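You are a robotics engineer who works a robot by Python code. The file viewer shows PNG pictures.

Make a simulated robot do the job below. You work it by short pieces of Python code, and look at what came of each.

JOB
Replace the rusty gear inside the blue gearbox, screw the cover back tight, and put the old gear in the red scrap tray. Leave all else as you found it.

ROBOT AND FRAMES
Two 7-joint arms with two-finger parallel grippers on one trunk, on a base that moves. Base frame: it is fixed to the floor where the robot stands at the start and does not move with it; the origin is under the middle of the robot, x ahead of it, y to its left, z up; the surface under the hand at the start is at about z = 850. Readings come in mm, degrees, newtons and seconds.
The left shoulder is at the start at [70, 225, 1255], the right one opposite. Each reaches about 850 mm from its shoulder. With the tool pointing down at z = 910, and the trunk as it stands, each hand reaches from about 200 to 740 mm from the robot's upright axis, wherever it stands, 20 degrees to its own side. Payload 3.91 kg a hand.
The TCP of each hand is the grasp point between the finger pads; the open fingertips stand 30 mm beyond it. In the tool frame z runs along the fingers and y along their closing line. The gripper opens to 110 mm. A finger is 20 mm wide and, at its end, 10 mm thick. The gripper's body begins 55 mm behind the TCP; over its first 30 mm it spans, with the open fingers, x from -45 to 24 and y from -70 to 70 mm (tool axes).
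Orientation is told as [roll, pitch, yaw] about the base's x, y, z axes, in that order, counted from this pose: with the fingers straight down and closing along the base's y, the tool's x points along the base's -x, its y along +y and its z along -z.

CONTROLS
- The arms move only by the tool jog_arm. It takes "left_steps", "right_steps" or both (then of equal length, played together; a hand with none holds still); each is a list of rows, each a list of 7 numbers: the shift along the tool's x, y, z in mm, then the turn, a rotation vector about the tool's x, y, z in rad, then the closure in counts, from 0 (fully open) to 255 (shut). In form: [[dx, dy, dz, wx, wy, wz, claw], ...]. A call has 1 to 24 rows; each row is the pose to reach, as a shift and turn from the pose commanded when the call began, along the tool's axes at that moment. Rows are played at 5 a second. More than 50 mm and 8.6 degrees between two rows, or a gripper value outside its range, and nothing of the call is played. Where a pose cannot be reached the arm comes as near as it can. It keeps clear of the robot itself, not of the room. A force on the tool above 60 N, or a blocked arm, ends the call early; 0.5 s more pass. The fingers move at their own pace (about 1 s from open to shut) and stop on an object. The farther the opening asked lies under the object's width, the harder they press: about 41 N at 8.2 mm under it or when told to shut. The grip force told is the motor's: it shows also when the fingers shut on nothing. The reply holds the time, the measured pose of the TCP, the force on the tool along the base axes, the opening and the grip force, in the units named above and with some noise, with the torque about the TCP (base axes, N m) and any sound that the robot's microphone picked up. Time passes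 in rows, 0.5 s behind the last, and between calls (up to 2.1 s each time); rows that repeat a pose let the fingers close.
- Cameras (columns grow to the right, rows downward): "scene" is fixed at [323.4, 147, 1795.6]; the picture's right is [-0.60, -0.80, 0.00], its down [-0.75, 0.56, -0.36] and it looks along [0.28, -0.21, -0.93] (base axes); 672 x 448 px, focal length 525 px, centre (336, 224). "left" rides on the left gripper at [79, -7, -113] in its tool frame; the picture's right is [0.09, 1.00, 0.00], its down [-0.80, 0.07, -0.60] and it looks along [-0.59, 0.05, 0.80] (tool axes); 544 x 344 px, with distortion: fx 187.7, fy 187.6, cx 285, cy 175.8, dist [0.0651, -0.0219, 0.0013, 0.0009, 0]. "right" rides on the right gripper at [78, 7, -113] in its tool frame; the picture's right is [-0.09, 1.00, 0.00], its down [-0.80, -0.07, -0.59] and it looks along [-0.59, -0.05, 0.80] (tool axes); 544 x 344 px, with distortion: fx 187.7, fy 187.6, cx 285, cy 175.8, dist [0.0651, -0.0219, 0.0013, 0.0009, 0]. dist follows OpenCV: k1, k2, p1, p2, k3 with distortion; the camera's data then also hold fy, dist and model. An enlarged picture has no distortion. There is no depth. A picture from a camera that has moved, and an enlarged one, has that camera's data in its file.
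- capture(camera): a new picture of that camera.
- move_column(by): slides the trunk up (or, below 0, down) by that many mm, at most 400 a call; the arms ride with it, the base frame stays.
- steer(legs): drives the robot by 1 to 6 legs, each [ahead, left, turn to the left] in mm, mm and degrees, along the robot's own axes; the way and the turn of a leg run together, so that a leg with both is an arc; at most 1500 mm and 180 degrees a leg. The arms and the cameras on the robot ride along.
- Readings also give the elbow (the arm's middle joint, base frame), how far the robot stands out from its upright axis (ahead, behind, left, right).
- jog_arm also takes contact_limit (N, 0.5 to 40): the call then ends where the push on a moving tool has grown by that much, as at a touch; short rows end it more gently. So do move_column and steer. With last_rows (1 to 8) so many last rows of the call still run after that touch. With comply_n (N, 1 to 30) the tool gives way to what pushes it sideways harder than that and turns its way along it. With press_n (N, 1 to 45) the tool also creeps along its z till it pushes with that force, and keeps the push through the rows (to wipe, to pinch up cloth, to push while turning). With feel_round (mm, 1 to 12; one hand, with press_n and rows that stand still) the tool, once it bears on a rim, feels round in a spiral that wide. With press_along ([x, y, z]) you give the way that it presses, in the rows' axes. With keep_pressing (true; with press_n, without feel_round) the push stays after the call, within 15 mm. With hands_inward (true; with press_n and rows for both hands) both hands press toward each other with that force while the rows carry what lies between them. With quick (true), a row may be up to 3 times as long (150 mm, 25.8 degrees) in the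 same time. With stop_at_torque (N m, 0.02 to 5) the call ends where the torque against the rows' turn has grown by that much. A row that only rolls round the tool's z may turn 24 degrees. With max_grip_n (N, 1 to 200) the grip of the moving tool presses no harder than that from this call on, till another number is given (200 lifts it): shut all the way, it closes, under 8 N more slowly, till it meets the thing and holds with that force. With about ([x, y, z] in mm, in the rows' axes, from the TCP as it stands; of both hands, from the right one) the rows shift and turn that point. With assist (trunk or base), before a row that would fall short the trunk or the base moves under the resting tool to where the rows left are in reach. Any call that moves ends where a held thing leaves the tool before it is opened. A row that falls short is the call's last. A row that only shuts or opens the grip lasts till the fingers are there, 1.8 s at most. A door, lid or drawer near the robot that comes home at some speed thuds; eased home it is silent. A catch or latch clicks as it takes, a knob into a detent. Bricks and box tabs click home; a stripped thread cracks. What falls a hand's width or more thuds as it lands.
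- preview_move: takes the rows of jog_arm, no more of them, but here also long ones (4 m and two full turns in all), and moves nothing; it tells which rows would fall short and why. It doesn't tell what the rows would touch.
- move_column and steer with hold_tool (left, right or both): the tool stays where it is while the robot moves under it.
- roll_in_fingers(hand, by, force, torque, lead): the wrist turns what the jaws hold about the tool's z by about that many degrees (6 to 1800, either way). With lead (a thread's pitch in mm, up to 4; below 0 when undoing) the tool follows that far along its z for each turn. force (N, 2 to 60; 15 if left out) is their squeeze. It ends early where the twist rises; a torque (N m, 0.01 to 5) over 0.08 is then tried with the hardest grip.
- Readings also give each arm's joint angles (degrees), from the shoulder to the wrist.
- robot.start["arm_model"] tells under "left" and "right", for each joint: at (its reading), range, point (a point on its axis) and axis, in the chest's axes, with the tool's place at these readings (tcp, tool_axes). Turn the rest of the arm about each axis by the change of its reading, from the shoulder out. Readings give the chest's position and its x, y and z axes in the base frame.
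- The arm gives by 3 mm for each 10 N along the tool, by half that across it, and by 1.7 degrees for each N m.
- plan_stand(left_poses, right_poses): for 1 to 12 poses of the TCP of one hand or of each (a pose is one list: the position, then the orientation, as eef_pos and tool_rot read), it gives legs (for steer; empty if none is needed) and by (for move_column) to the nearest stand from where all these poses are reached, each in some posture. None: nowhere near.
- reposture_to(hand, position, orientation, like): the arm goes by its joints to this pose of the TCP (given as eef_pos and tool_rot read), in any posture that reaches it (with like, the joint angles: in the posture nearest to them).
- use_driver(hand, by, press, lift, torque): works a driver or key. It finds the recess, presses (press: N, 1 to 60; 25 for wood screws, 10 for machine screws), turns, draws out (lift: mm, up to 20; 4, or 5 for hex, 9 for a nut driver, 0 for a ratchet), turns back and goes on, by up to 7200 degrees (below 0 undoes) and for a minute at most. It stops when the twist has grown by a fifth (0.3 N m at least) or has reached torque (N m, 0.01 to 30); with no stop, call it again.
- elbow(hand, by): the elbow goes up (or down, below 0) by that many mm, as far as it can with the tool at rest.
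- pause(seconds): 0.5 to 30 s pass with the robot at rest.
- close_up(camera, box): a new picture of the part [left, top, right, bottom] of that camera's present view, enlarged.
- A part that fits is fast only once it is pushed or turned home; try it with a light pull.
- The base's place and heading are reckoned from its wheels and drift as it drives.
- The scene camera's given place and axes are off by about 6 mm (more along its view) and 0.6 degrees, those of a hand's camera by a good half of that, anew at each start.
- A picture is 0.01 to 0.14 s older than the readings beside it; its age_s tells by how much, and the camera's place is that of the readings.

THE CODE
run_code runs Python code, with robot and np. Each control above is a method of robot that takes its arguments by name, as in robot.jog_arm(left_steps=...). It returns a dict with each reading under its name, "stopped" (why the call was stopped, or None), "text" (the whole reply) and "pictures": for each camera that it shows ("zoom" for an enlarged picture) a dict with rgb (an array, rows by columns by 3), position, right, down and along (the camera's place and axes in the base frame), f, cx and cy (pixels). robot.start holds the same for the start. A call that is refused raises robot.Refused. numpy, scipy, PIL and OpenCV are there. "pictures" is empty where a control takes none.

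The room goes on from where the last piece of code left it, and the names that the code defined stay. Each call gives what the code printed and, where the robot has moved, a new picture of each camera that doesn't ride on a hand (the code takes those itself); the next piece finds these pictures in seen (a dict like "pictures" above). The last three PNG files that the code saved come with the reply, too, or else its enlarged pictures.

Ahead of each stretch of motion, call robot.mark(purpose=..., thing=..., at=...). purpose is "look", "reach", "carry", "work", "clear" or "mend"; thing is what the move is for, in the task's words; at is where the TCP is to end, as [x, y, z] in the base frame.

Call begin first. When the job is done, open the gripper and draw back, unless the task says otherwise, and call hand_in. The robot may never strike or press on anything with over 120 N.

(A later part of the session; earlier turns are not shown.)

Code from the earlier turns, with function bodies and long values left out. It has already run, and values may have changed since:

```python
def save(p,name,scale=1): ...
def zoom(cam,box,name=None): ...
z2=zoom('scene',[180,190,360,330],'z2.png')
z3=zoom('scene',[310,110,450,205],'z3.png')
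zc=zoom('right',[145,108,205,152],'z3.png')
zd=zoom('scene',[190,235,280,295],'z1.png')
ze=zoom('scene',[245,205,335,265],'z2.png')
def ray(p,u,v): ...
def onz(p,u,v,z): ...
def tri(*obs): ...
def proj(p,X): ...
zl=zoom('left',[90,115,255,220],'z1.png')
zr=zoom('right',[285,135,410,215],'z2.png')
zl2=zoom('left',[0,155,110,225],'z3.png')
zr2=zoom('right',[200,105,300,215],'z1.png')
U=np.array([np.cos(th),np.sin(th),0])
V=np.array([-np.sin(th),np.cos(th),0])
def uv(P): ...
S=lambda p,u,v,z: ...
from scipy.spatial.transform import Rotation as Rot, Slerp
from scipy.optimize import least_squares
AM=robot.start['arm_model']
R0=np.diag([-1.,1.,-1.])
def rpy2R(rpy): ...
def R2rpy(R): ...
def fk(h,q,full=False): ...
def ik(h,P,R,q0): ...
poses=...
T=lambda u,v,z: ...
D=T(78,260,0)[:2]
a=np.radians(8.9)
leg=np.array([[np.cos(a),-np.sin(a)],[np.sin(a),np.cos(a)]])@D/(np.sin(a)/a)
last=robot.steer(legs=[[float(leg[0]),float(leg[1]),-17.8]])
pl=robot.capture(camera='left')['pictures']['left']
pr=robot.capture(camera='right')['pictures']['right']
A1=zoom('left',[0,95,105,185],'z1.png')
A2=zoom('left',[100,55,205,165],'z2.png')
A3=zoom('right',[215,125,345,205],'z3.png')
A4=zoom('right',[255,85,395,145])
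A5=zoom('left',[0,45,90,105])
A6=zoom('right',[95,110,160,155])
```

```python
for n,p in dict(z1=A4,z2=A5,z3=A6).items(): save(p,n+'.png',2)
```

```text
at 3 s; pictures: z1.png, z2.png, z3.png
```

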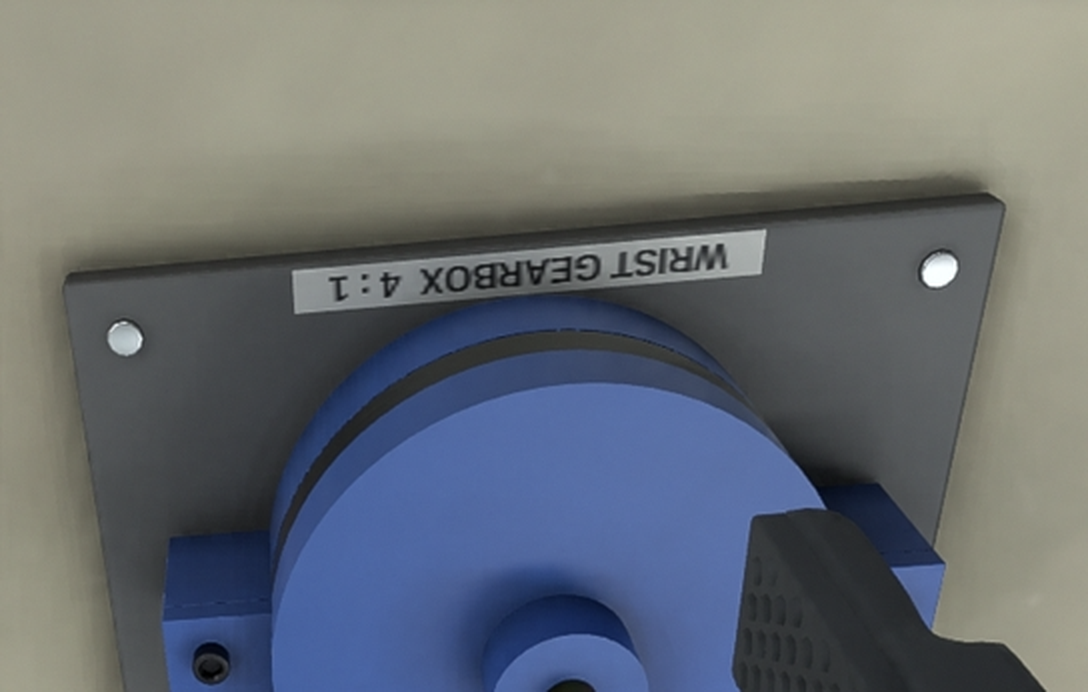

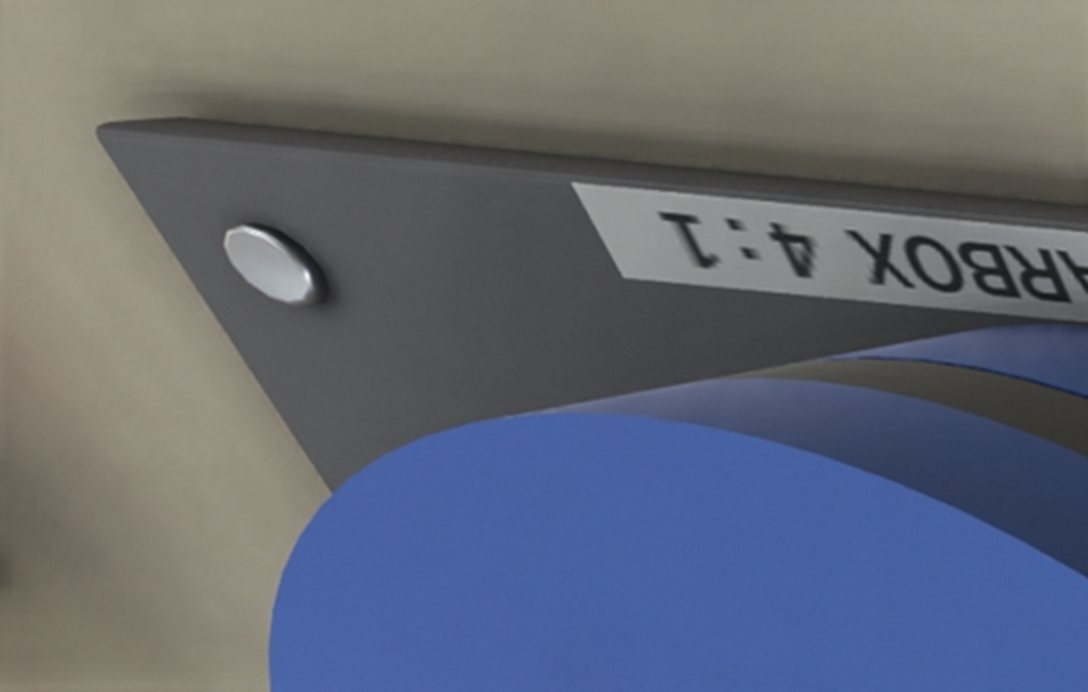

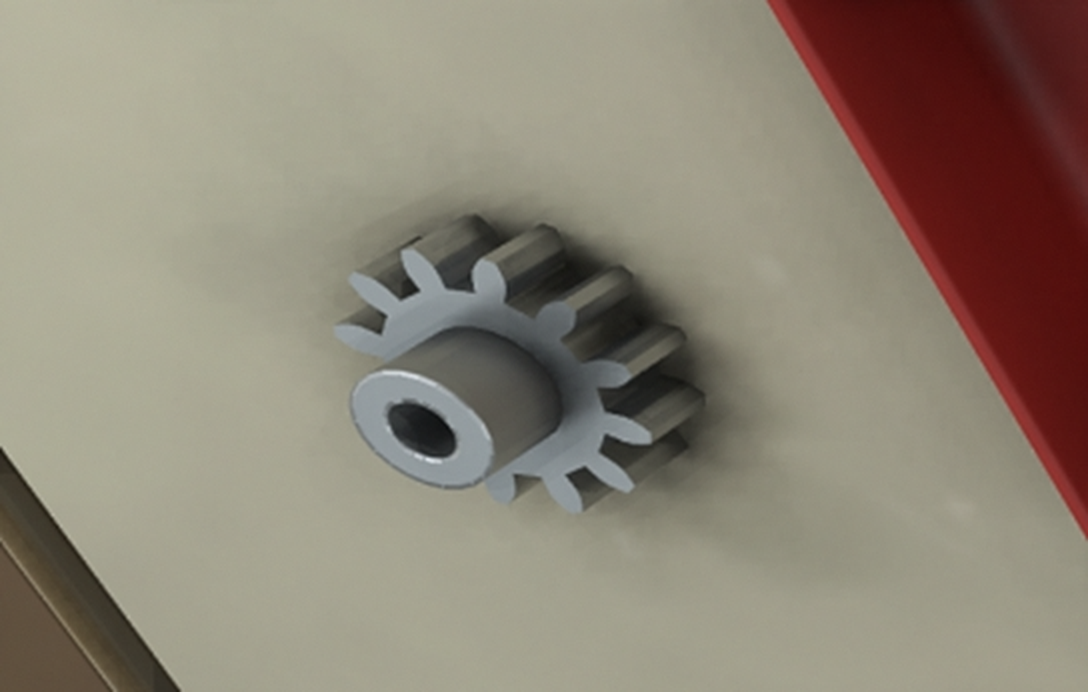

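```python
OBS=[]  # (cam, epoch, pic, name, u, v, sigma_px)
def add(cam,ep,p,pts,s=1,sig=1.0):
    for n,(u,v) in pts.items():
        OBS.append((cam,ep,p,n,(u+0.5)/s-0.5,(v+0.5)/s-0.5,sig))
add('scene',0,z2,dict(NR=(533,284),NL=(174,402),FR=(458,67),FL=(113,175)))
add('scene',0,zd,dict(sL=(169,249),FL=(79,73),shaft=(516,80),lugLn=(136,318),lugLf=(113,226)),sig=1.5)
add('scene',0,ze,dict(sR=(484,241),FR=(471,47),shaft=(105,305),lugRn=(547,278),lugRf=(517,191)),sig=1.5)
add('scene',0,z3,dict(hL=(132,319),hR=(234,288),rFL=(61,296),rNL=(89,377),rNR=(305,313),rFR=(274,233),kNL=(406,241),kNR=(497,213),kNLb=(394,295),kFLb=(361,217),khole=(435,187)),sig=1.5)
add('left',0,zl,dict(NR=(93,77),NL=(466,198),sR=(70,238),lugRn=(52,211)))
add('left',0,zl2,dict(hL=(426,213),hR=(309,183),rNR=(231,134),rNL=(484,198),rFL=(494,256),rFR=(254,198),kNLb=(143,89),kFLb=(171,153),kNL=(4,162)),sig=1.5)
add('right',0,zr,dict(NR=(144,84),FR=(75,266),sR=(146,246)))
add('right',0,zr2,dict(hR=(289,304),NR=(481,155),FR=(430,287),sR=(482,273),kNL=(209,305),kNLb=(222,268)),sig=1.5)
add('right',0,zc,dict(gear=(230,216)))
add('left',1,A1,dict(sR=(316,257),shaft=(636,383),hR=(320,567),hL=(503,580),rNR=(164,494),rNL=(556,523),rFL=(646,646),rFR=(273,620),lugRn=(243,181),lugRf=(330,299),kFLb=(163,584),kNLb=(44,459)),s=2)
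add('left',1,A2,dict(NL=(633,161),sL=(527,523),lugLn=(578,471),lugLf=(604,562),labLn=(421,77),labLf=(438,130)),s=2)
add('left',1,A5,dict(NR=(268,266),labRn=(571,183),labRf=(623,278)),s=2)
add('right',1,A3,dict(sR=(559,273),shaft=(945,326),FR=(528,386),hR=(175,537),hL=(312,528),rNR=(86,492),rNL=(379,474),rFL=(398,569),rFR=(117,586),lugRn=(507,223),lugRf=(516,305)),s=2)
add('right',1,A4,dict(NR=(125,339),NL=(939,270),lugLn=(944,563),labRn=(293,270),labRf=(296,314),labLn=(766,229),labLf=(762,275)),s=2)
add('right',1,A6,dict(gear=(422,430)),s=2)
CAL={c:np.zeros(6) for c in ('scene','left','right')}; ODO=np.zeros(3); PT={}
def corr(p,cam,ep=1,cal=None,odo=None,nz=None):
    c=CAL[cam] if cal is None else cal; od=ODO if odo is None else odo
    M=np.array([p['right'],p['down'],p['along']],float).T
    u_,_,vt=np.linalg.svd(M); M=u_@vt
    pos=np.array(p['position'],float)+M@c[:3]; M=M@Rot.from_rotvec(np.radians(c[3:])).as_matrix()
    if nz is not None:
        pos=pos+nz[:3]; M=Rot.from_rotvec(np.radians(nz[3:])).as_matrix()@M
    if ep==0:
        Rz=Rot.from_euler('z',od[2],degrees=True).as_matrix(); pos=Rz@pos+np.array([od[0],od[1],0]); M=Rz@M
    q=dict(p); q.update(position=pos,right=M[:,0],down=M[:,1],along=M[:,2]); return q
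PRI={}
def BA(verbose=True):
    global ODO
    names=sorted({o[3] for o in OBS})
    poses=sorted({(o[0],tuple(np.round(o[2]['position']/3))) for o in OBS if o[0]!='scene'})
    pk=lambda o:(o[0],tuple(np.round(o[2]['position']/3)))
    for n in names:
        if n not in PT:
            ob=[(corr(o[2],o[0],o[1]),o[4],o[5]) for o in OBS if o[3]==n]
            PT[n]=tri(*ob)[0] if len({pk(o) for o in OBS if o[3]==n})>1 else onz(*ob[0],900)
    x0=np.r_[CAL['scene'],CAL['left'],CAL['right'],ODO,np.zeros(6*len(poses)),np.concatenate([PT[n] for n in names])]
    k0=21+6*len(poses)
    groups={}
    for o in OBS: groups.setdefault(id(o[2]),[]).append(o)
    def f(x,detail=False):
        cal=dict(scene=x[:6],left=x[6:12],right=x[12:18]); od=x[18:21]; P=dict(zip(names,x[k0:].reshape(-1,3))); r=[];det=[]
        for g in groups.values():
            o=g[0]; nz=None if o[0]=='scene' else x[21+6*poses.index(pk(o)):][:6]
            q=corr(o[2],o[0],o[1],cal[o[0]],od,nz)
            e=np.atleast_2d(proj(q,np.array([P[o[3]] for o in g])))-np.array([[o[4],o[5]] for o in g])
            r.append((e/np.array([[o[6]] for o in g])).ravel()); det+=[(o[0],o[1],o[3],ee) for o,ee in zip(g,e)]
        if detail: return det
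        r+=[x[:6]/[4,4,6,.4,.4,.4],x[6:12]/[2,2,2,.25,.25,.25],x[12:18]/[2,2,2,.25,.25,.25],od/[5,5,.5],(x[21:k0].reshape(-1,6)/[.2,.2,.2,.05,.05,.05]).ravel(),(x[k0:].reshape(-1,3)[:,2]-900)/300]
        for fn in PRI.values(): r.append(np.atleast_1d(fn(P,cal)))
        return np.concatenate(r)
    s=least_squares(f,x0,loss='soft_l1',f_scale=2); x=s.x
    CAL.update(scene=x[:6],left=x[6:12],right=x[12:18]); ODO=x[18:21]; PT.update(zip(names,x[k0:].reshape(-1,3)))
    sd=np.sqrt(np.diag(np.linalg.inv(s.jac.T@s.jac)))
    if verbose:
        print('cost',s.cost,len(s.fun)); print(CAL,ODO); print('sd right',sd[12:18],'left',sd[6:12])
        for i,n in enumerate(names): print(n,PT[n],uv(PT[n]),sd[k0+3*i:][:3])
        for d in f(x,True):
            if np.linalg.norm(d[3])>2.5: print('res',d)
BA()
```

```text
cost 12.805279091487204 248
{'scene': array([4.93, 1.1 , 1.51, 0.07, 0.35, 0.03]), 'left': array([0.15, 1.05, 1.3 , 0.12, 0.01, 0.04]), 'right': array([ 0.36, -0.38, -1.16,  0.01,  0.09, -0.16])} [-0.81 -3.78 -0.03]
sd right [1.76 1.57 1.59 0.18 0.18 0.17] left [1.78 1.6  1.66 0.17 0.19 0.17]
FL [702.7  149.21 900.  ] [623.45 356.88 900.  ] [128.7    3.81 300.  ]
FR [655.54 -51.9  857.12] [640.02 150.98 857.12] [2.34 2.68 3.92]
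NL [586.17 193.18 858.9 ] [499.06 363.12 858.9 ] [1.86 1.8  3.25]
NR [521.16  -8.41 857.58] [498.78 151.3  857.58] [1.88 2.38 3.4 ]
gear [ 440.47 -326.33  869.87] [ 519.15 -176.06  869.87] [2.43 4.23 3.78]
hL [ 680.38 -139.78  855.54] [690.54  74.9  855.54] [2.47 3.26 3.83]
hR [ 666.32 -182.92  855.43] [690.34  29.53 855.43] [2.48 3.54 3.91]
kFLb [ 664.86 -251.92  843.23] [710.04 -36.61 843.23] [2.61 4.08 4.2 ]
kNL [ 626.81 -238.97  893.83] [669.86 -35.92 893.83] [2.42 3.86 3.73]
kNLb [ 627.2  -239.04  843.89] [670.25 -35.87 843.89] [2.44 3.93 4.11]
kNR [ 612.71 -274.12  900.  ] [667.17 -73.69 900.  ] [ 98.5  138.83 300.  ]
khole [ 637.05 -261.48  900.  ] [686.49 -54.22 900.  ] [106.67 134.59 300.  ]
labLf [569.99 151.22 857.59] [496.48 318.23 857.59] [1.84 1.88 3.28]
labLn [559.33 154.47 857.01] [485.33 318.06 857.01] [1.82 1.87 3.27]
labRf [532.88  35.95 856.8 ] [496.38 197.12 856.8 ] [1.85 2.21 3.35]
labRn [522.3   39.28 856.61] [485.29 197.06 856.61] [1.84 2.19 3.34]
lugLf [662.64 162.58 906.94] [581.22 357.36 906.94] [2.06 1.85 3.06]
lugLn [640.54 170.06 906.6 ] [557.89 357.73 906.6 ] [1.96 1.79 2.98]
lugRf [600.98 -28.9  906.12] [581.04 156.2  906.12] [1.97 2.44 3.13]
lugRn [578.72 -21.4  906.12] [557.56 156.54 906.12] [1.91 2.39 3.1 ]
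rFL [ 706.92 -122.17  855.42] [710.42  99.78 855.42] [2.57 3.17 3.81]
rFR [ 677.12 -212.26  855.6 ] [709.59   4.9  855.6 ] [2.58 3.79 4.01]
rNL [ 668.95 -109.35  855.77] [670.35 100.38 855.77] [2.38 3.05 3.74]
rNR [ 639.63 -199.78  855.09] [670.09   5.32 855.09] [2.4  3.66 3.95]
sL [647.86 154.96 912.36] [569.47 345.59 912.36] [1.99 1.84 2.98]
sR [593.1  -13.76 912.3 ] [568.91 168.2  912.3 ] [1.93 2.35 3.06]
shaft [620.7  70.3 948.7] [569.5  256.68 948.7 ] [1.88 1.96 2.7 ]
at 3 s; pictures: none, as the robot has not moved
```

```python
GR={'left':0,'right':0}
def cnt(w): return float(np.clip(round(255*(1-w/110.)),0,255))
def pose(h,r=None):
    r=r or last
    return np.array(r[h+'_eef_pos'],float),rpy2R(r[h+'_tool_rot'])
def RY(psi): return rpy2R([0,0,psi-17.8])
def dense(P0,wps,rad=40):
    pts=[np.array(P0,float)]+[np.array(w,float) for w in wps]; out=[pts[0]]
    for i in range(1,len(pts)-1):
        a,b,c=pts[i-1],pts[i],pts[i+1]; la,lc=np.linalg.norm(a-b),np.linalg.norm(c-b)
        rr=rad[i-1] if hasattr(rad,'__len__') else rad
        ra=min(rr,la*(0.999 if i==1 else .5)); rc=min(rr,lc*(0.999 if i==len(pts)-2 else .5))
        p0=b+(a-b)*ra/la; p2=b+(c-b)*rc/lc
        for t in np.linspace(0,1,15): out.append((1-t)**2*p0+2*t*(1-t)*b+t*t*p2)
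    out.append(pts[-1]); out=np.array(out)
    s=np.r_[0,np.cumsum(np.linalg.norm(np.diff(out,axis=0),axis=1))]
    return out,s
def prof(n,ramp=0.3):
    t=(np.arange(n*20)+.5)/(n*20); v=np.minimum(1,np.minimum(t,1-t)/ramp); v=np.sin(v*np.pi/2)
    return np.cumsum(v)[19::20]/v.sum()
def plan(h,wps,R1=None,grip=None,n=None,v=40,w=8.0,rad=40,rwin=(0,1),gwin=(0,1),start=None,ramp=0.3):
    P0,Ra=start or pose(h); R1=Ra if R1 is None else R1
    pts,s=dense(P0,wps,rad); L=s[-1]; rv=Rot.from_matrix(Ra.T@R1).as_rotvec(); g0=GR[h]; g1=g0 if grip is None else grip
    def make(n):
        f=prof(n,ramp); rows=[]
        for k in f:
            P=np.array([np.interp(k*L,s,pts[:,i]) for i in range(3)])
            kr=np.clip((k-rwin[0])/(rwin[1]-rwin[0]),0,1); kg=np.clip((k-gwin[0])/(gwin[1]-gwin[0]),0,1)
            rows.append(list(Ra.T@(P-P0))+list(rv*kr)+[round(g0+(g1-g0)*kg)])
        return np.array(rows,float)
    m=n or 2
    while True:
        rows=make(m); d=np.diff(np.vstack([np.zeros(7),rows]),axis=0)
        if np.linalg.norm(d[:,:3],axis=1).max()<=v and np.degrees(np.linalg.norm(d[:,3:6],axis=1)).max()<=w: break
        m+=1
    return rows
def show(r,hs=('right',)):
    print('t',r['clock'],'stopped:',r['stopped'])
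    for h in hs:
        print(h,'uvz',uv(np.array(r[h+'_eef_pos'])),'rot',r[h+'_tool_rot'],'F',r[h+'_force'],'T',r[h+'_wrist_torque'],'w',r[h+'_width'],'g',r[h+'_grip_force'],'q',r[h+'_joint angles'])
    for l in r['text'].split('\n'):
        if not l.startswith(('left_','right_','clock','trunk tr','robot x','stands','chest')): print('  >',l)
def jog(h,rows,**kw):
    global last
    rows=np.array(rows,float); assert len(rows)<=24,len(rows)
    last=robot.jog_arm(**{h+'_steps':rows.tolist()},**kw); GR[h]=rows[-1][6]; show(last,(h,)); return last
def prev(h,rows): print(len(rows),'rows:',robot.preview_move(**{h+'_steps':np.array(rows).tolist()})['text'])
def mark(p,t,at): robot.mark(purpose=p,thing=t,at=[round(float(x),1) for x in at])
def cap(c,name=None):
    p=robot.capture(camera=c)['pictures'][c]
    if name: save(p,name,2)
    return p
def zat(cam,X,half=45,name=None,asp=None):
    p=cap(cam); u,v=proj(corr(p,cam),X); H,W=p['rgb'].shape[:2]; hh=half*H/W
    u=np.clip(u,half,W-half); v=np.clip(v,hh,H-hh)
    z=zoom(cam,[int(round(u-half)),int(round(v-hh)),int(round(u+half)),int(round(v+hh))])
    if name: save(z,name,2)
    return z
tgt=T(690,-56,1010)
rows=plan('right',[T(650,-30,1090),tgt],RY(-90),cnt(50),rad=120)
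prev('right',rows)
mark('reach','T-handle hex key',T(690,-56,945))
jog('right',rows)
pr=cap('right','r.png')
B1=zat('right',T(690,-56,930),60,'z1.png')
```

```text
15 rows: every row is in reach
t 6.5 stopped: None
right uvz [ 689.39  -57.2  1011.9 ] rot [0.0, -0.3, -107.7] F [0.2, 0.4, 1.6] T [-0.02, 0.02, 0.02] w 50.3 g 0.1 q [113.8, 29.9, -135.6, 65.7, -67.3, 31.6, -146.3]
  > right joints allow a turn about the tool's z of: [330.0, -30.0]
at 7 s; pictures: scene, r.png, z1.png
```

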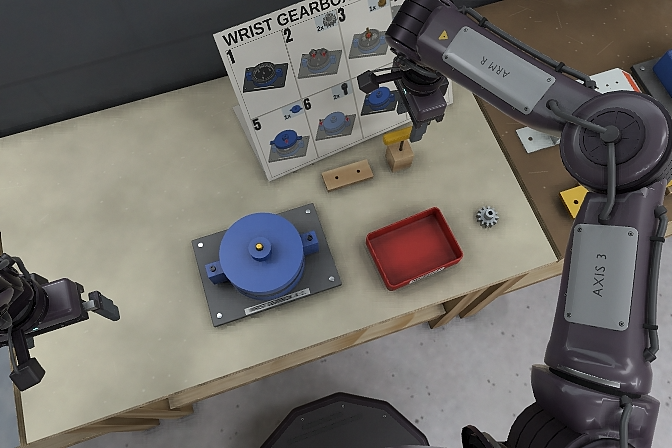

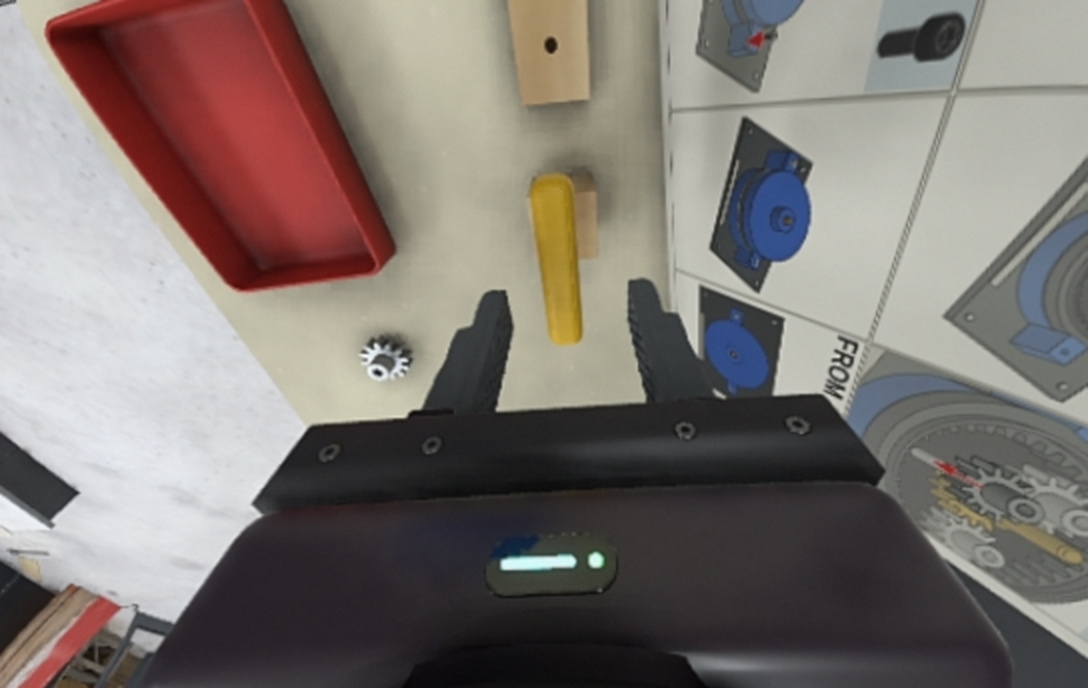

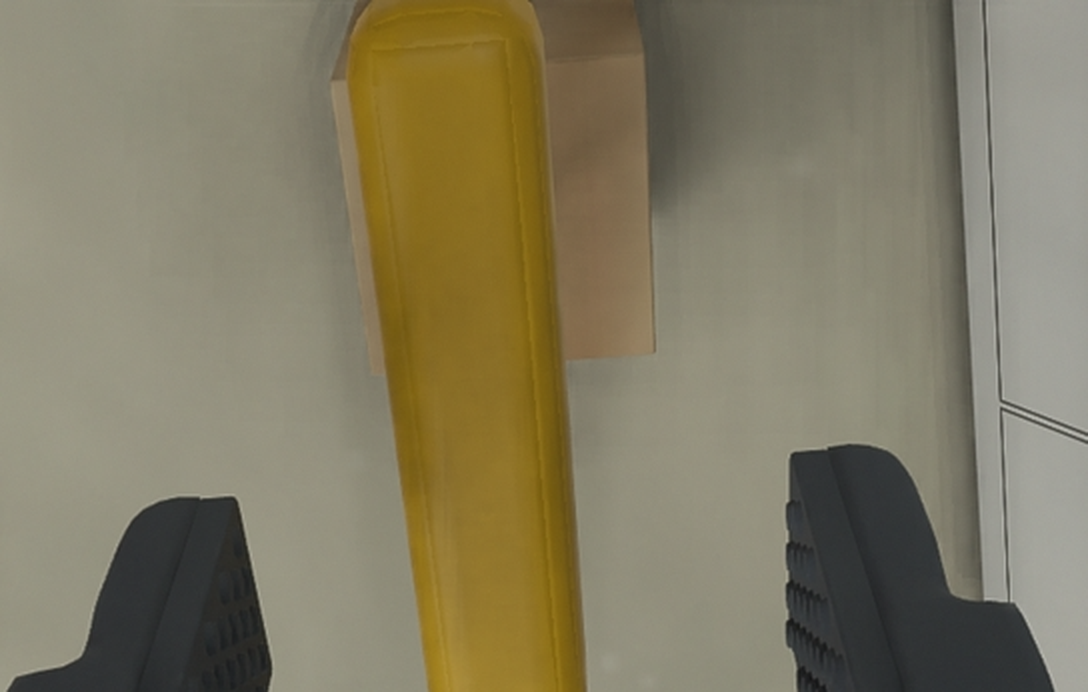

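```python
B2=zoom('right',[205,80,360,178],'z1.png'); save(B2,'z1.png',2)
B3=zoom('right',[230,0,325,60]); save(B3,'z2.png',2)
B4=zoom('right',[150,150,240,207]); save(B4,'z3.png',2)
```

```text
at 7 s; pictures: z1.png, z2.png, z3.png
```

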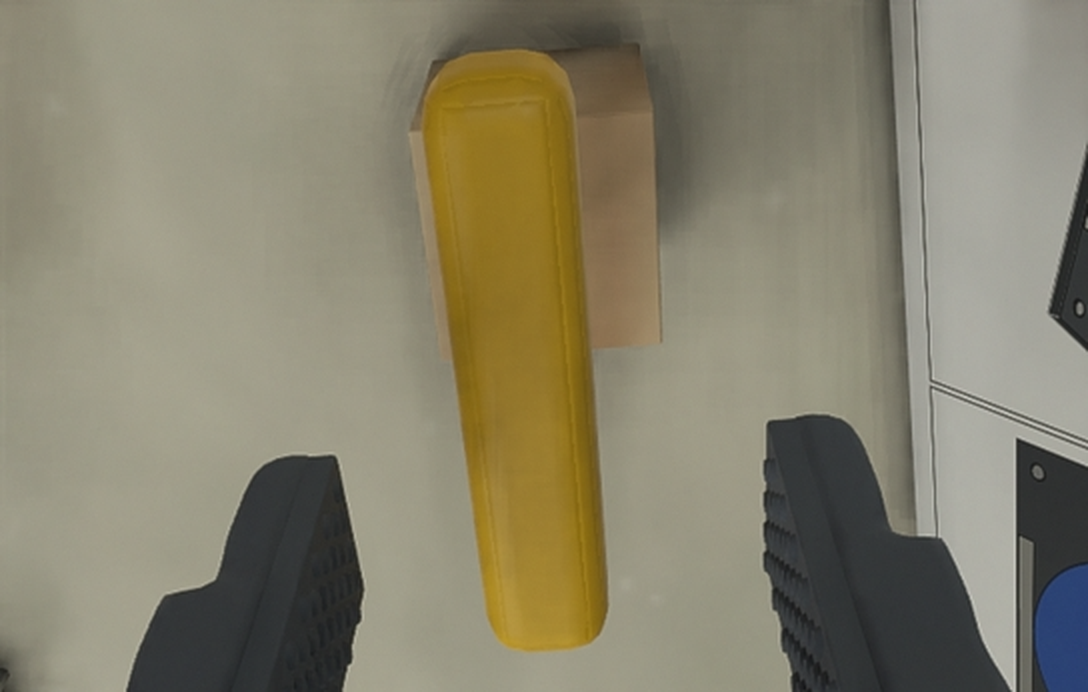

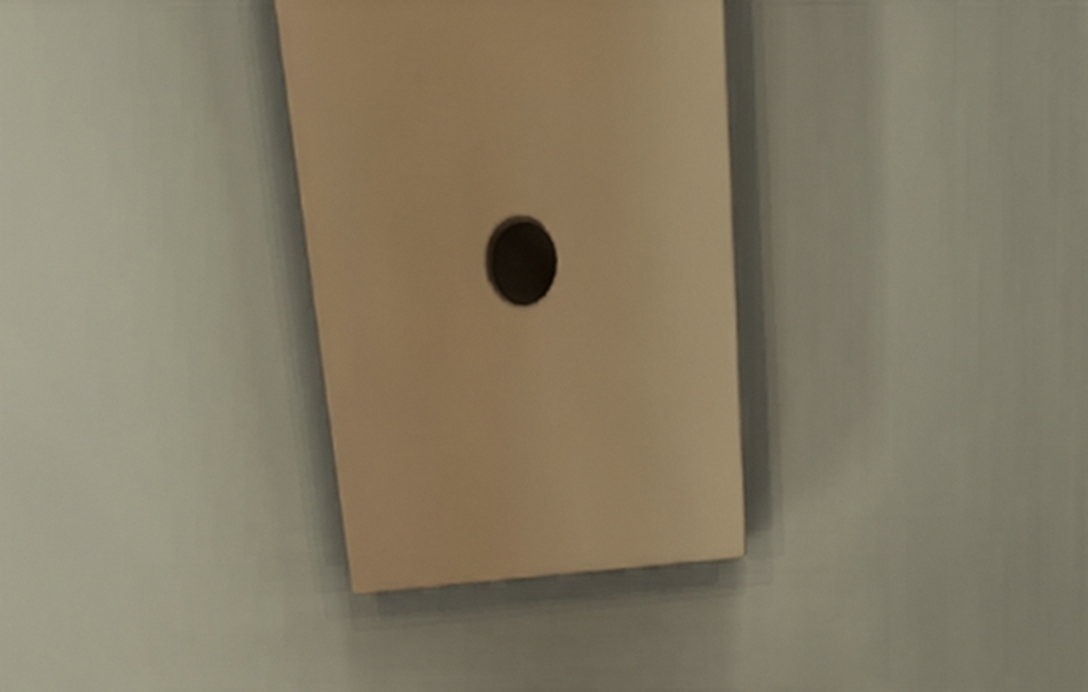

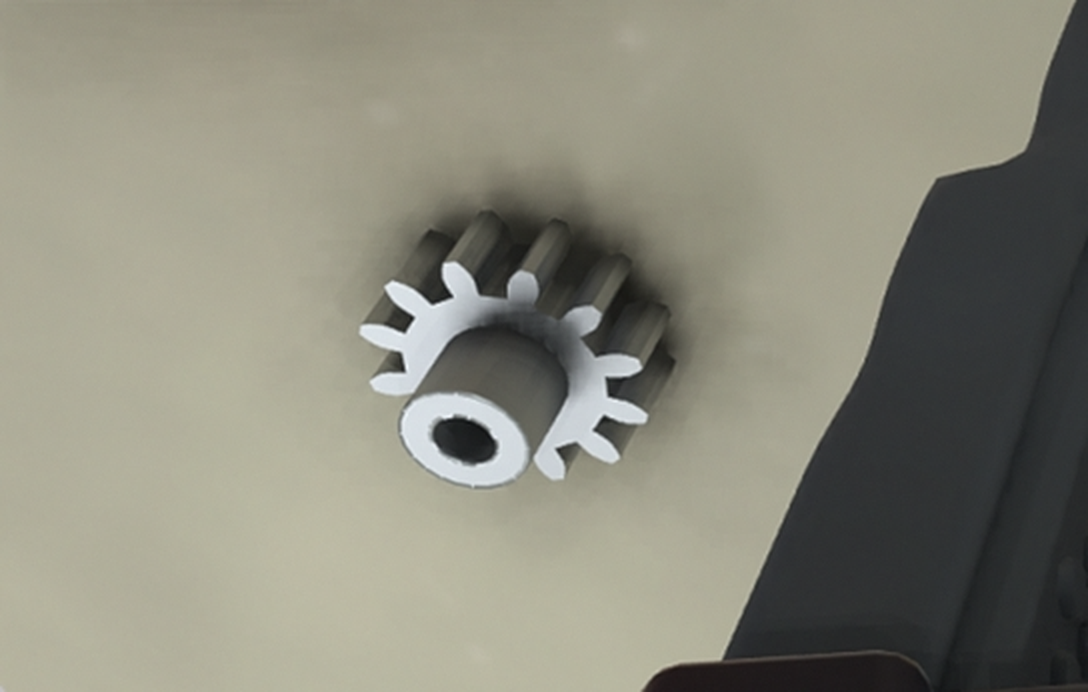

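```python
B5=zoom('scene',[440,185,540,252]); save(B5,'z1.png',1.5)
B6=zoom('right',[420,0,510,57]); save(B6,'z2.png',1.5)
B7=zoom('scene',[360,110,450,180]); save(B7,'z3.png',1.5)
```

```text
at 7 s; pictures: z1.png, z2.png, z3.png
```

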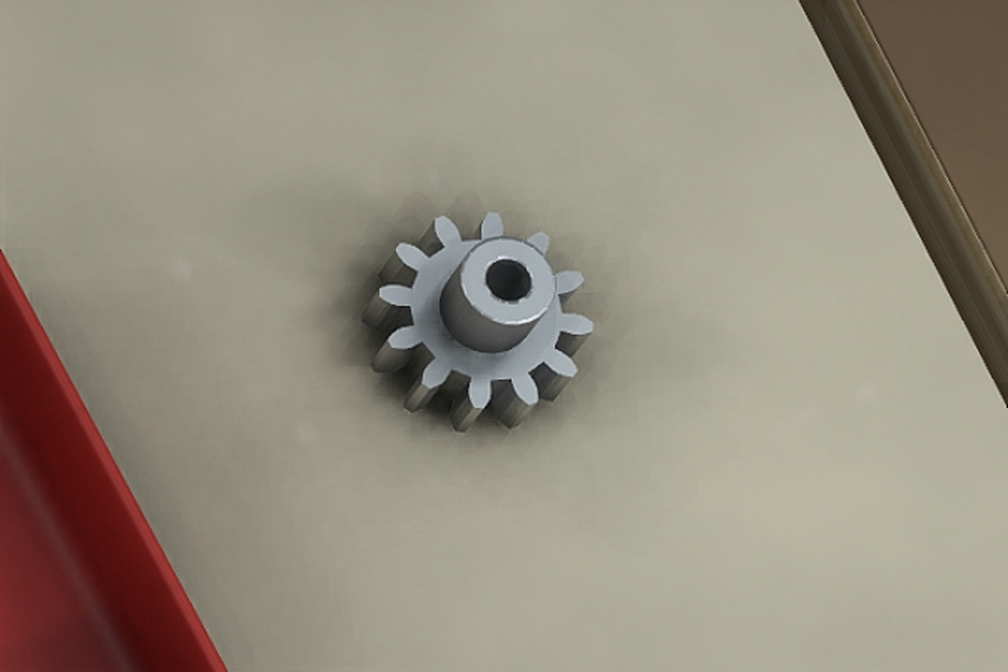

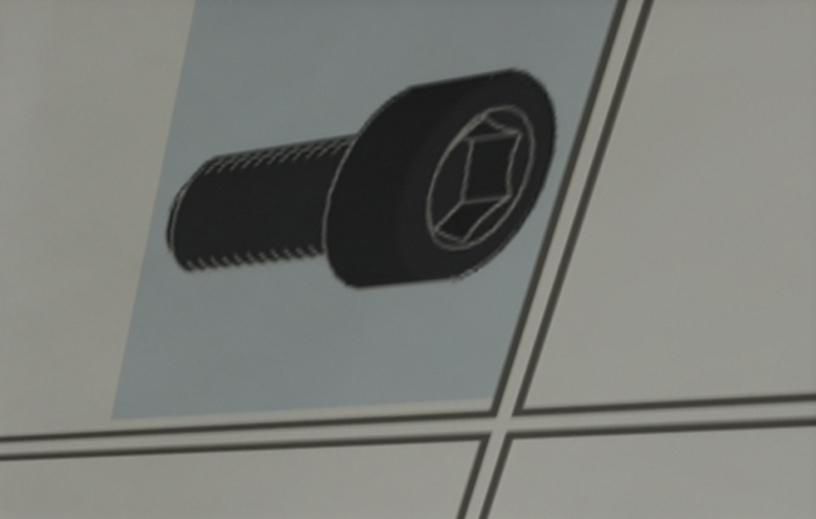

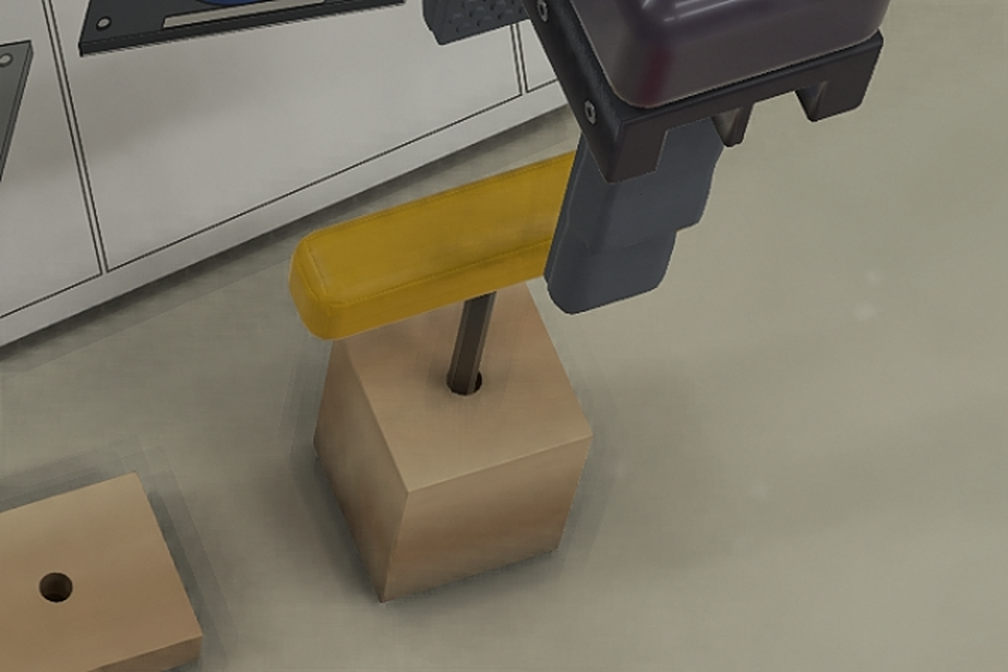

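```python
add('right',1,B2,dict(kNL=(410,131),kFL=(652,112),kFR=(661,341),kNR=(442,357),kFLb=(639,44),kNLb=(432,61),HNL=(441,106),HFL=(548,100),HNR=(504,643),HFR=(588,638)),s=2)
add('right',1,B3,dict(hR=(521,260),rNR=(353,593),rFR=(745,555)),s=2)
add('right',1,B4,dict(gear=(464,440)),s=2)
add('scene',0,B5,dict(gear=(509,280)),s=1.5,sig=1.5)
add('scene',0,B7,dict(HFL=(304,243),HNL=(329,303),kNL=(408,491),kNR=(592,434),kNLb=(384,601),hR=(56,587),rFR=(136,473),rNR=(202,634)),s=1.5,sig=1.5)
def toolray(p,cam,u,v,cal,PR):
    q=corr(p,cam,1,cal); o,d=ray(q,u,v); P,R=PR
    return R.T@(o-P),R.T@d
PRB=pose('right')
def fing(P,cal):
    out=[]
    for (u,v),y in (((335,457),-25.15),((768,421),25.15)):
        o,d=toolray(B2,'right',(u+.5)/2-.5,(v+.5)/2-.5,cal['right'],PRB); out.append(o+d*(y-o[1])/d[1])
    return out
print(fing(PT,CAL))
PRI['khole']=lambda P,c:(P['khole']-(P['kNL']+P['kFR']+P['kNR']+P['kFL'])/4)[2]/.3
PRI['hand']=lambda P,c:np.r_[(P['HNR']-P['HNL']-P['HFR']+P['HFL'])/.3,(np.linalg.norm(P['HNR']-P['HFR'])-np.linalg.norm(P['HNL']-P['HFL']))/.2,(P['HNR'][2]-P['HNL'][2])/1.5,(P['kFL'][2]-P['kNL'][2])/.2,(P['kFR'][2]-P['kNL'][2])/.2,(P['kNR'][2]-P['kNL'][2])/.2,(P['FL'][2]-P['NL'][2])/.2,(P['FR'][2]-P['NR'][2])/.2,(P['NL'][2]-P['NR'][2])/.2,(P['sL'][2]-P['sR'][2])/.2]
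BA(); print(fing(PT,CAL))
```

```text
[array([ 15.99, -25.15,  17.36]), array([ 2.44, 25.15, 45.63])]
cost 21.550832786172997 319
{'scene': array([ 5.51,  2.01,  4.81, -0.01,  0.36,  0.08]), 'left': array([-0.16,  1.05,  0.55,  0.19, -0.12,  0.03]), 'right': array([ 2.28, -1.17, -1.52, -0.05,  0.07, -0.15])} [ 1.05 -3.01  0.02]
sd right [1.1  1.16 1.36 0.11 0.14 0.13] left [1.62 1.44 1.51 0.15 0.13 0.13]
FL [718.14 150.88 861.74] [637.63 363.19 861.74] [1.3  1.23 1.96]
FR [653.08 -48.85 861.69] [636.75 153.14 861.69] [0.91 0.77 1.96]
HFL [ 654.3  -224.32  963.4 ] [691.55 -13.56 963.4 ] [0.85 0.83 2.11]
HFR [ 630.46 -295.88  963.34] [690.73 -88.99 963.34] [0.91 1.53 2.58]
HNL [ 642.4  -220.55  962.39] [679.07 -13.61 962.39] [0.81 0.78 2.06]
HNR [ 618.52 -292.22  962.42] [678.24 -89.16 962.42] [0.91 1.46 2.52]
NL [584.96 193.84 861.74] [497.7  363.38 861.74] [1.08 1.13 1.95]
NR [520.22  -5.76 861.69] [497.07 153.54 861.69] [0.67 0.69 1.95]
gear [ 440.07 -319.19  875.36] [ 516.58 -169.38  875.36] [0.54 0.63 1.99]
hL [ 677.91 -136.09  859.56] [687.06  77.66 859.56] [0.93 0.92 2.13]
hR [ 663.83 -178.47  859.8 ] [686.61  33.   859.8 ] [0.83 0.71 2.06]
kFL [ 662.4  -246.79  897.53] [706.13 -32.48 897.53] [0.88 0.83 2.04]
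kFLb [ 662.46 -246.9   847.8 ] [706.22 -32.57 847.8 ] [0.86 0.84 2.24]
kFR [ 650.48 -283.9   897.53] [706.13 -71.46 897.53] [0.87 0.93 2.04]
kNL [ 624.95 -234.5   897.53] [666.72 -32.23 897.53] [0.76 0.72 2.03]
kNLb [ 624.97 -234.44  848.29] [666.72 -32.17 848.29] [0.76 0.73 2.18]
kNR [ 612.89 -271.87  897.53] [666.66 -71.5  897.53] [0.75 0.78 2.04]
khole [ 637.14 -259.46  897.53] [685.95 -52.27 897.53] [1.02 1.01 2.06]
labLf [568.79 152.21 860.97] [495.03 318.8  860.97] [0.99 1.06 2.06]
labLn [558.21 155.43 860.41] [483.97 318.63 860.41] [0.98 1.06 2.06]
labRf [531.84  38.   860.58] [494.77 198.77 860.58] [0.75 0.89 2.01]
labRn [521.35  41.31 860.4 ] [483.77 198.71 860.4 ] [0.74 0.88 2.01]
lugLf [660.73 163.65 909.96] [579.07 357.8  909.96] [1.14 1.16 2.  ]
lugLn [638.85 171.01 909.49] [555.99 358.12 909.49] [1.09 1.12 1.93]
lugRf [599.39 -26.27 909.48] [578.72 158.21 909.48] [0.74 0.75 1.9 ]
lugRn [577.32 -18.81 909.49] [555.44 158.57 909.49] [0.7  0.72 1.88]
rFL [ 704.24 -118.68  859.36] [706.81 102.28 859.36] [1.01 0.96 2.14]
rFR [ 674.97 -208.22  859.53] [706.31   8.08 859.53] [0.87 0.74 2.13]
rNL [ 666.62 -105.96  859.73] [667.1  102.89 859.73] [0.9  0.91 2.11]
rNR [ 637.37 -196.01  859.03] [666.78   8.22 859.03] [0.77 0.67 2.08]
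sL [646.01 156.15 915.58] [567.36 346.15 915.58] [1.08 1.11 1.85]
sR [591.59 -11.2  915.6 ] [566.7  170.19 915.6 ] [0.73 0.72 1.84]
shaft [619.12  72.04 951.4 ] [567.46 257.85 951.4 ] [0.87 0.89 1.79]
[array([ 12.39, -25.15,  25.85]), array([10.4 , 25.15, 30.65])]
at 7 s; pictures: none, as the robot has not moved
```

```python
PRI['fing']=lambda P,c:(lambda o:np.r_[(o[0][2]-o[1][2])/2.0,((o[0][2]+o[1][2])/2-30)/3])(fing(P,c))
BA(False); print(CAL['right'],fing(PT,CAL))
Hc=sum(PT[k] for k in ('HFL','HFR','HNL','HNR'))/4; Kc=sum(PT[k] for k in ('kFL','kFR','kNL','kNR'))/4
print(uv(Hc),uv(Kc),uv(PT['sR']),uv(PT['sL']))
tgt=T(uv(Kc)[0]-0.3,(uv(Hc)[1]*2+uv(Kc)[1])/3,Hc[2]-9)
print(uv(tgt))
mark('reach','T-handle hex key',tgt)
rows=plan('right',[tgt],RY(-90),cnt(34),n=6)
rows=np.vstack([rows,np.r_[rows[-1][:6],255]])
jog('right',rows)
KEYPOSE=pose('right')
B8=zat('scene',T(686,-52,930),45,'z1.png')
pr=cap('right','r.png')
```

```text
[ 2.71 -1.54 -1.17 -0.05  0.05 -0.15] [array([ 11.63, -25.15,  27.96]), array([11.88, 25.15, 28.23])]
[685.23 -51.43 962.07] [686.73 -51.97 896.73] [566.84 170.39 914.89] [567.5  346.51 914.87]
[686.43 -51.61 953.07]
t 9.0 stopped: None
right uvz [685.16 -50.25 951.4 ] rot [-0.1, 0.5, -107.6] F [1.0, -0.3, 0.8] T [-0.06, -0.02, 0.0] w 16.8 g 41.3 q [105.5, 30.8, -131.6, 64.4, -64.2, 26.2, -145.5]
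  > right joints allow a turn about the tool's z of: [330.0, -30.0]
at 9 s; pictures: scene, z1.png, r.png
```

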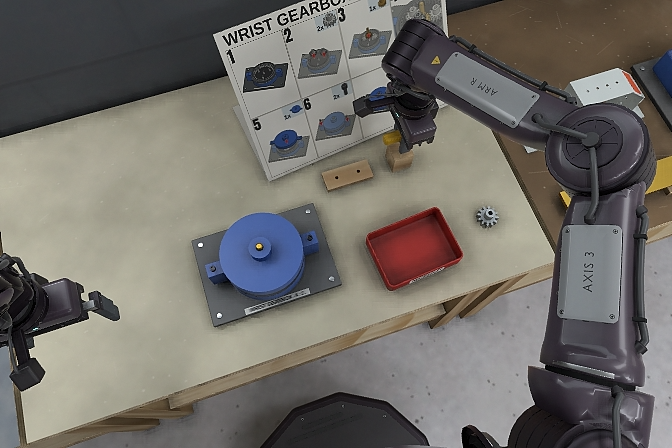

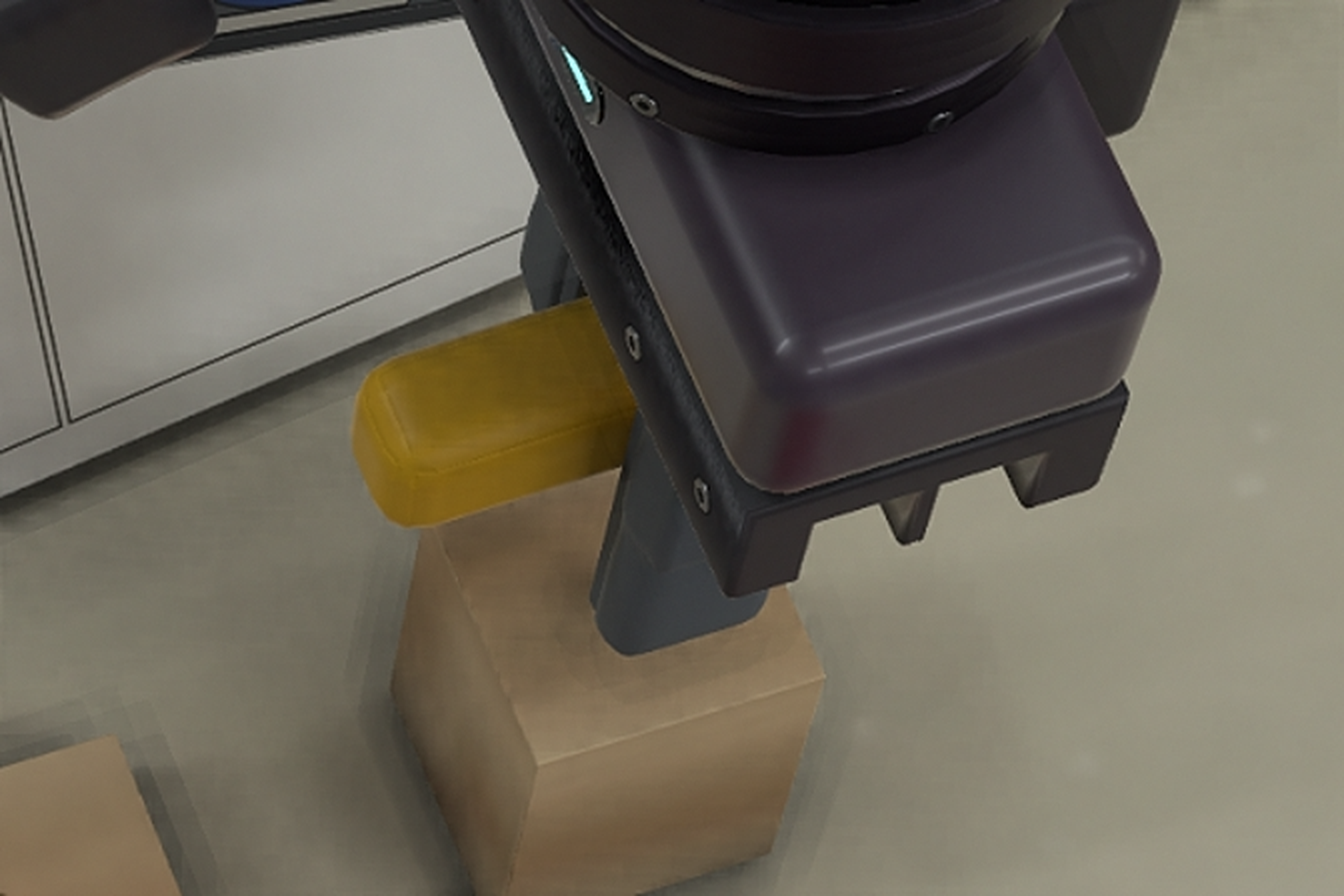

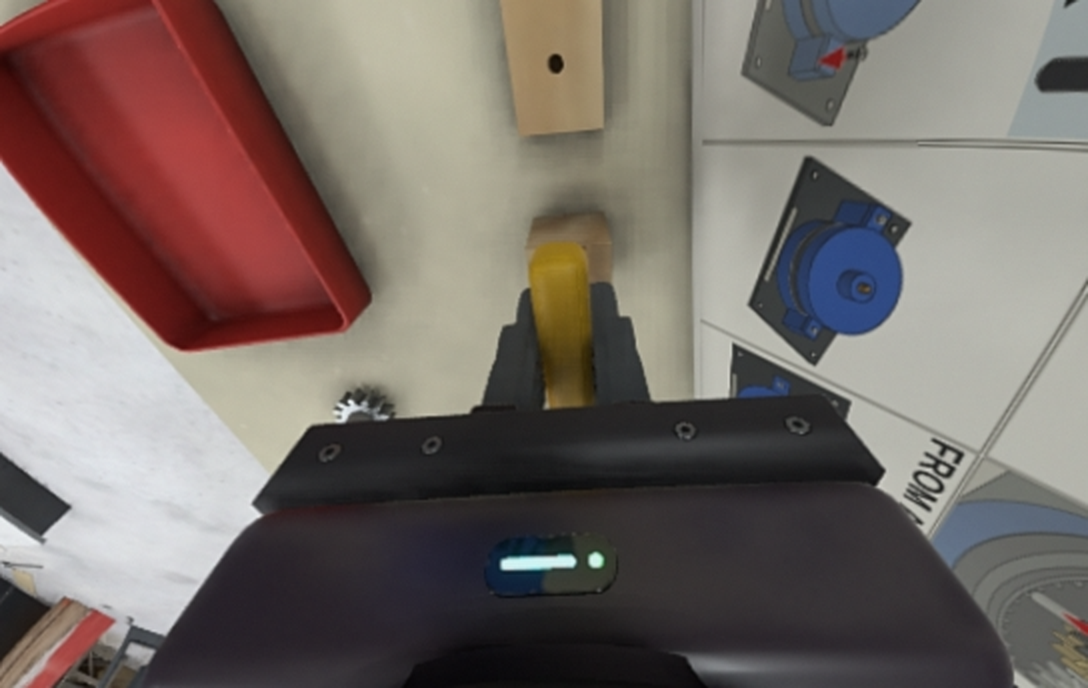

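```python
CMD={'right':(T(687.0,-50.4,951.2),rpy2R([0,0.3,-107.8])),'left':pose('left')}
def step(h,row):
    P,R=CMD[h]; return P+R@np.array(row[:3]),R@Rot.from_rotvec(row[3:6]).as_matrix()
def jog(h,rows,**kw):
    global last
    rows=np.array(rows,float); assert len(rows)<=24,len(rows)
    last=robot.jog_arm(**{h+'_steps':rows.tolist()},**kw); GR[h]=rows[-1][6]; show(last,(h,))
    if last['stopped'] or any(k in kw for k in ('press_n','comply_n','about')): CMD[h]=pose(h)
    else: CMD[h]=step(h,rows[-1])
    P,R=pose(h); print('  cmd',uv(CMD[h][0]),R2rpy(CMD[h][1]),'err',uv(P-CMD[h][0]))
    return last
def cplan(h,*a,**k): return plan(h,*a,start=CMD[h],**k)
P0=CMD['right'][0]
tgt=PT['sR']+[0,0,115]
rows=cplan('right',[P0+[0,0,92],tgt],RY(-180),rad=38,rwin=(0.2,1),v=36)
prev('right',rows)
mark('carry','T-handle hex key to the right cover screw',tgt)
jog('right',rows)
PC=pose('right')
C1=zat('scene',PT['sR']+[0,0,20],45,'z1.png')
C2=zat('left',PT['sR']+[0,0,45],45,'z2.png')
pr=cap('right','r.png')
```

```text
18 rows: every row is in reach
t 13.3 stopped: None
right uvz [ 565.65  168.9  1031.8 ] rot [0.0, 0.1, 162.3] F [-0.4, 0.4, 0.2] T [-0.01, -0.03, 0.0] w 16.8 g 40.8 q [114.4, 23.0, -113.8, 98.0, -73.1, 20.0, -17.1]
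  > right joints allow a turn about the tool's z of: [190.0, -170.0]
  cmd [ 566.84  170.39 1029.89] [  0.    0.  162.2] err [-1.2  -1.49  1.91]
at 13 s; pictures: scene, z1.png, z2.png, r.png
```

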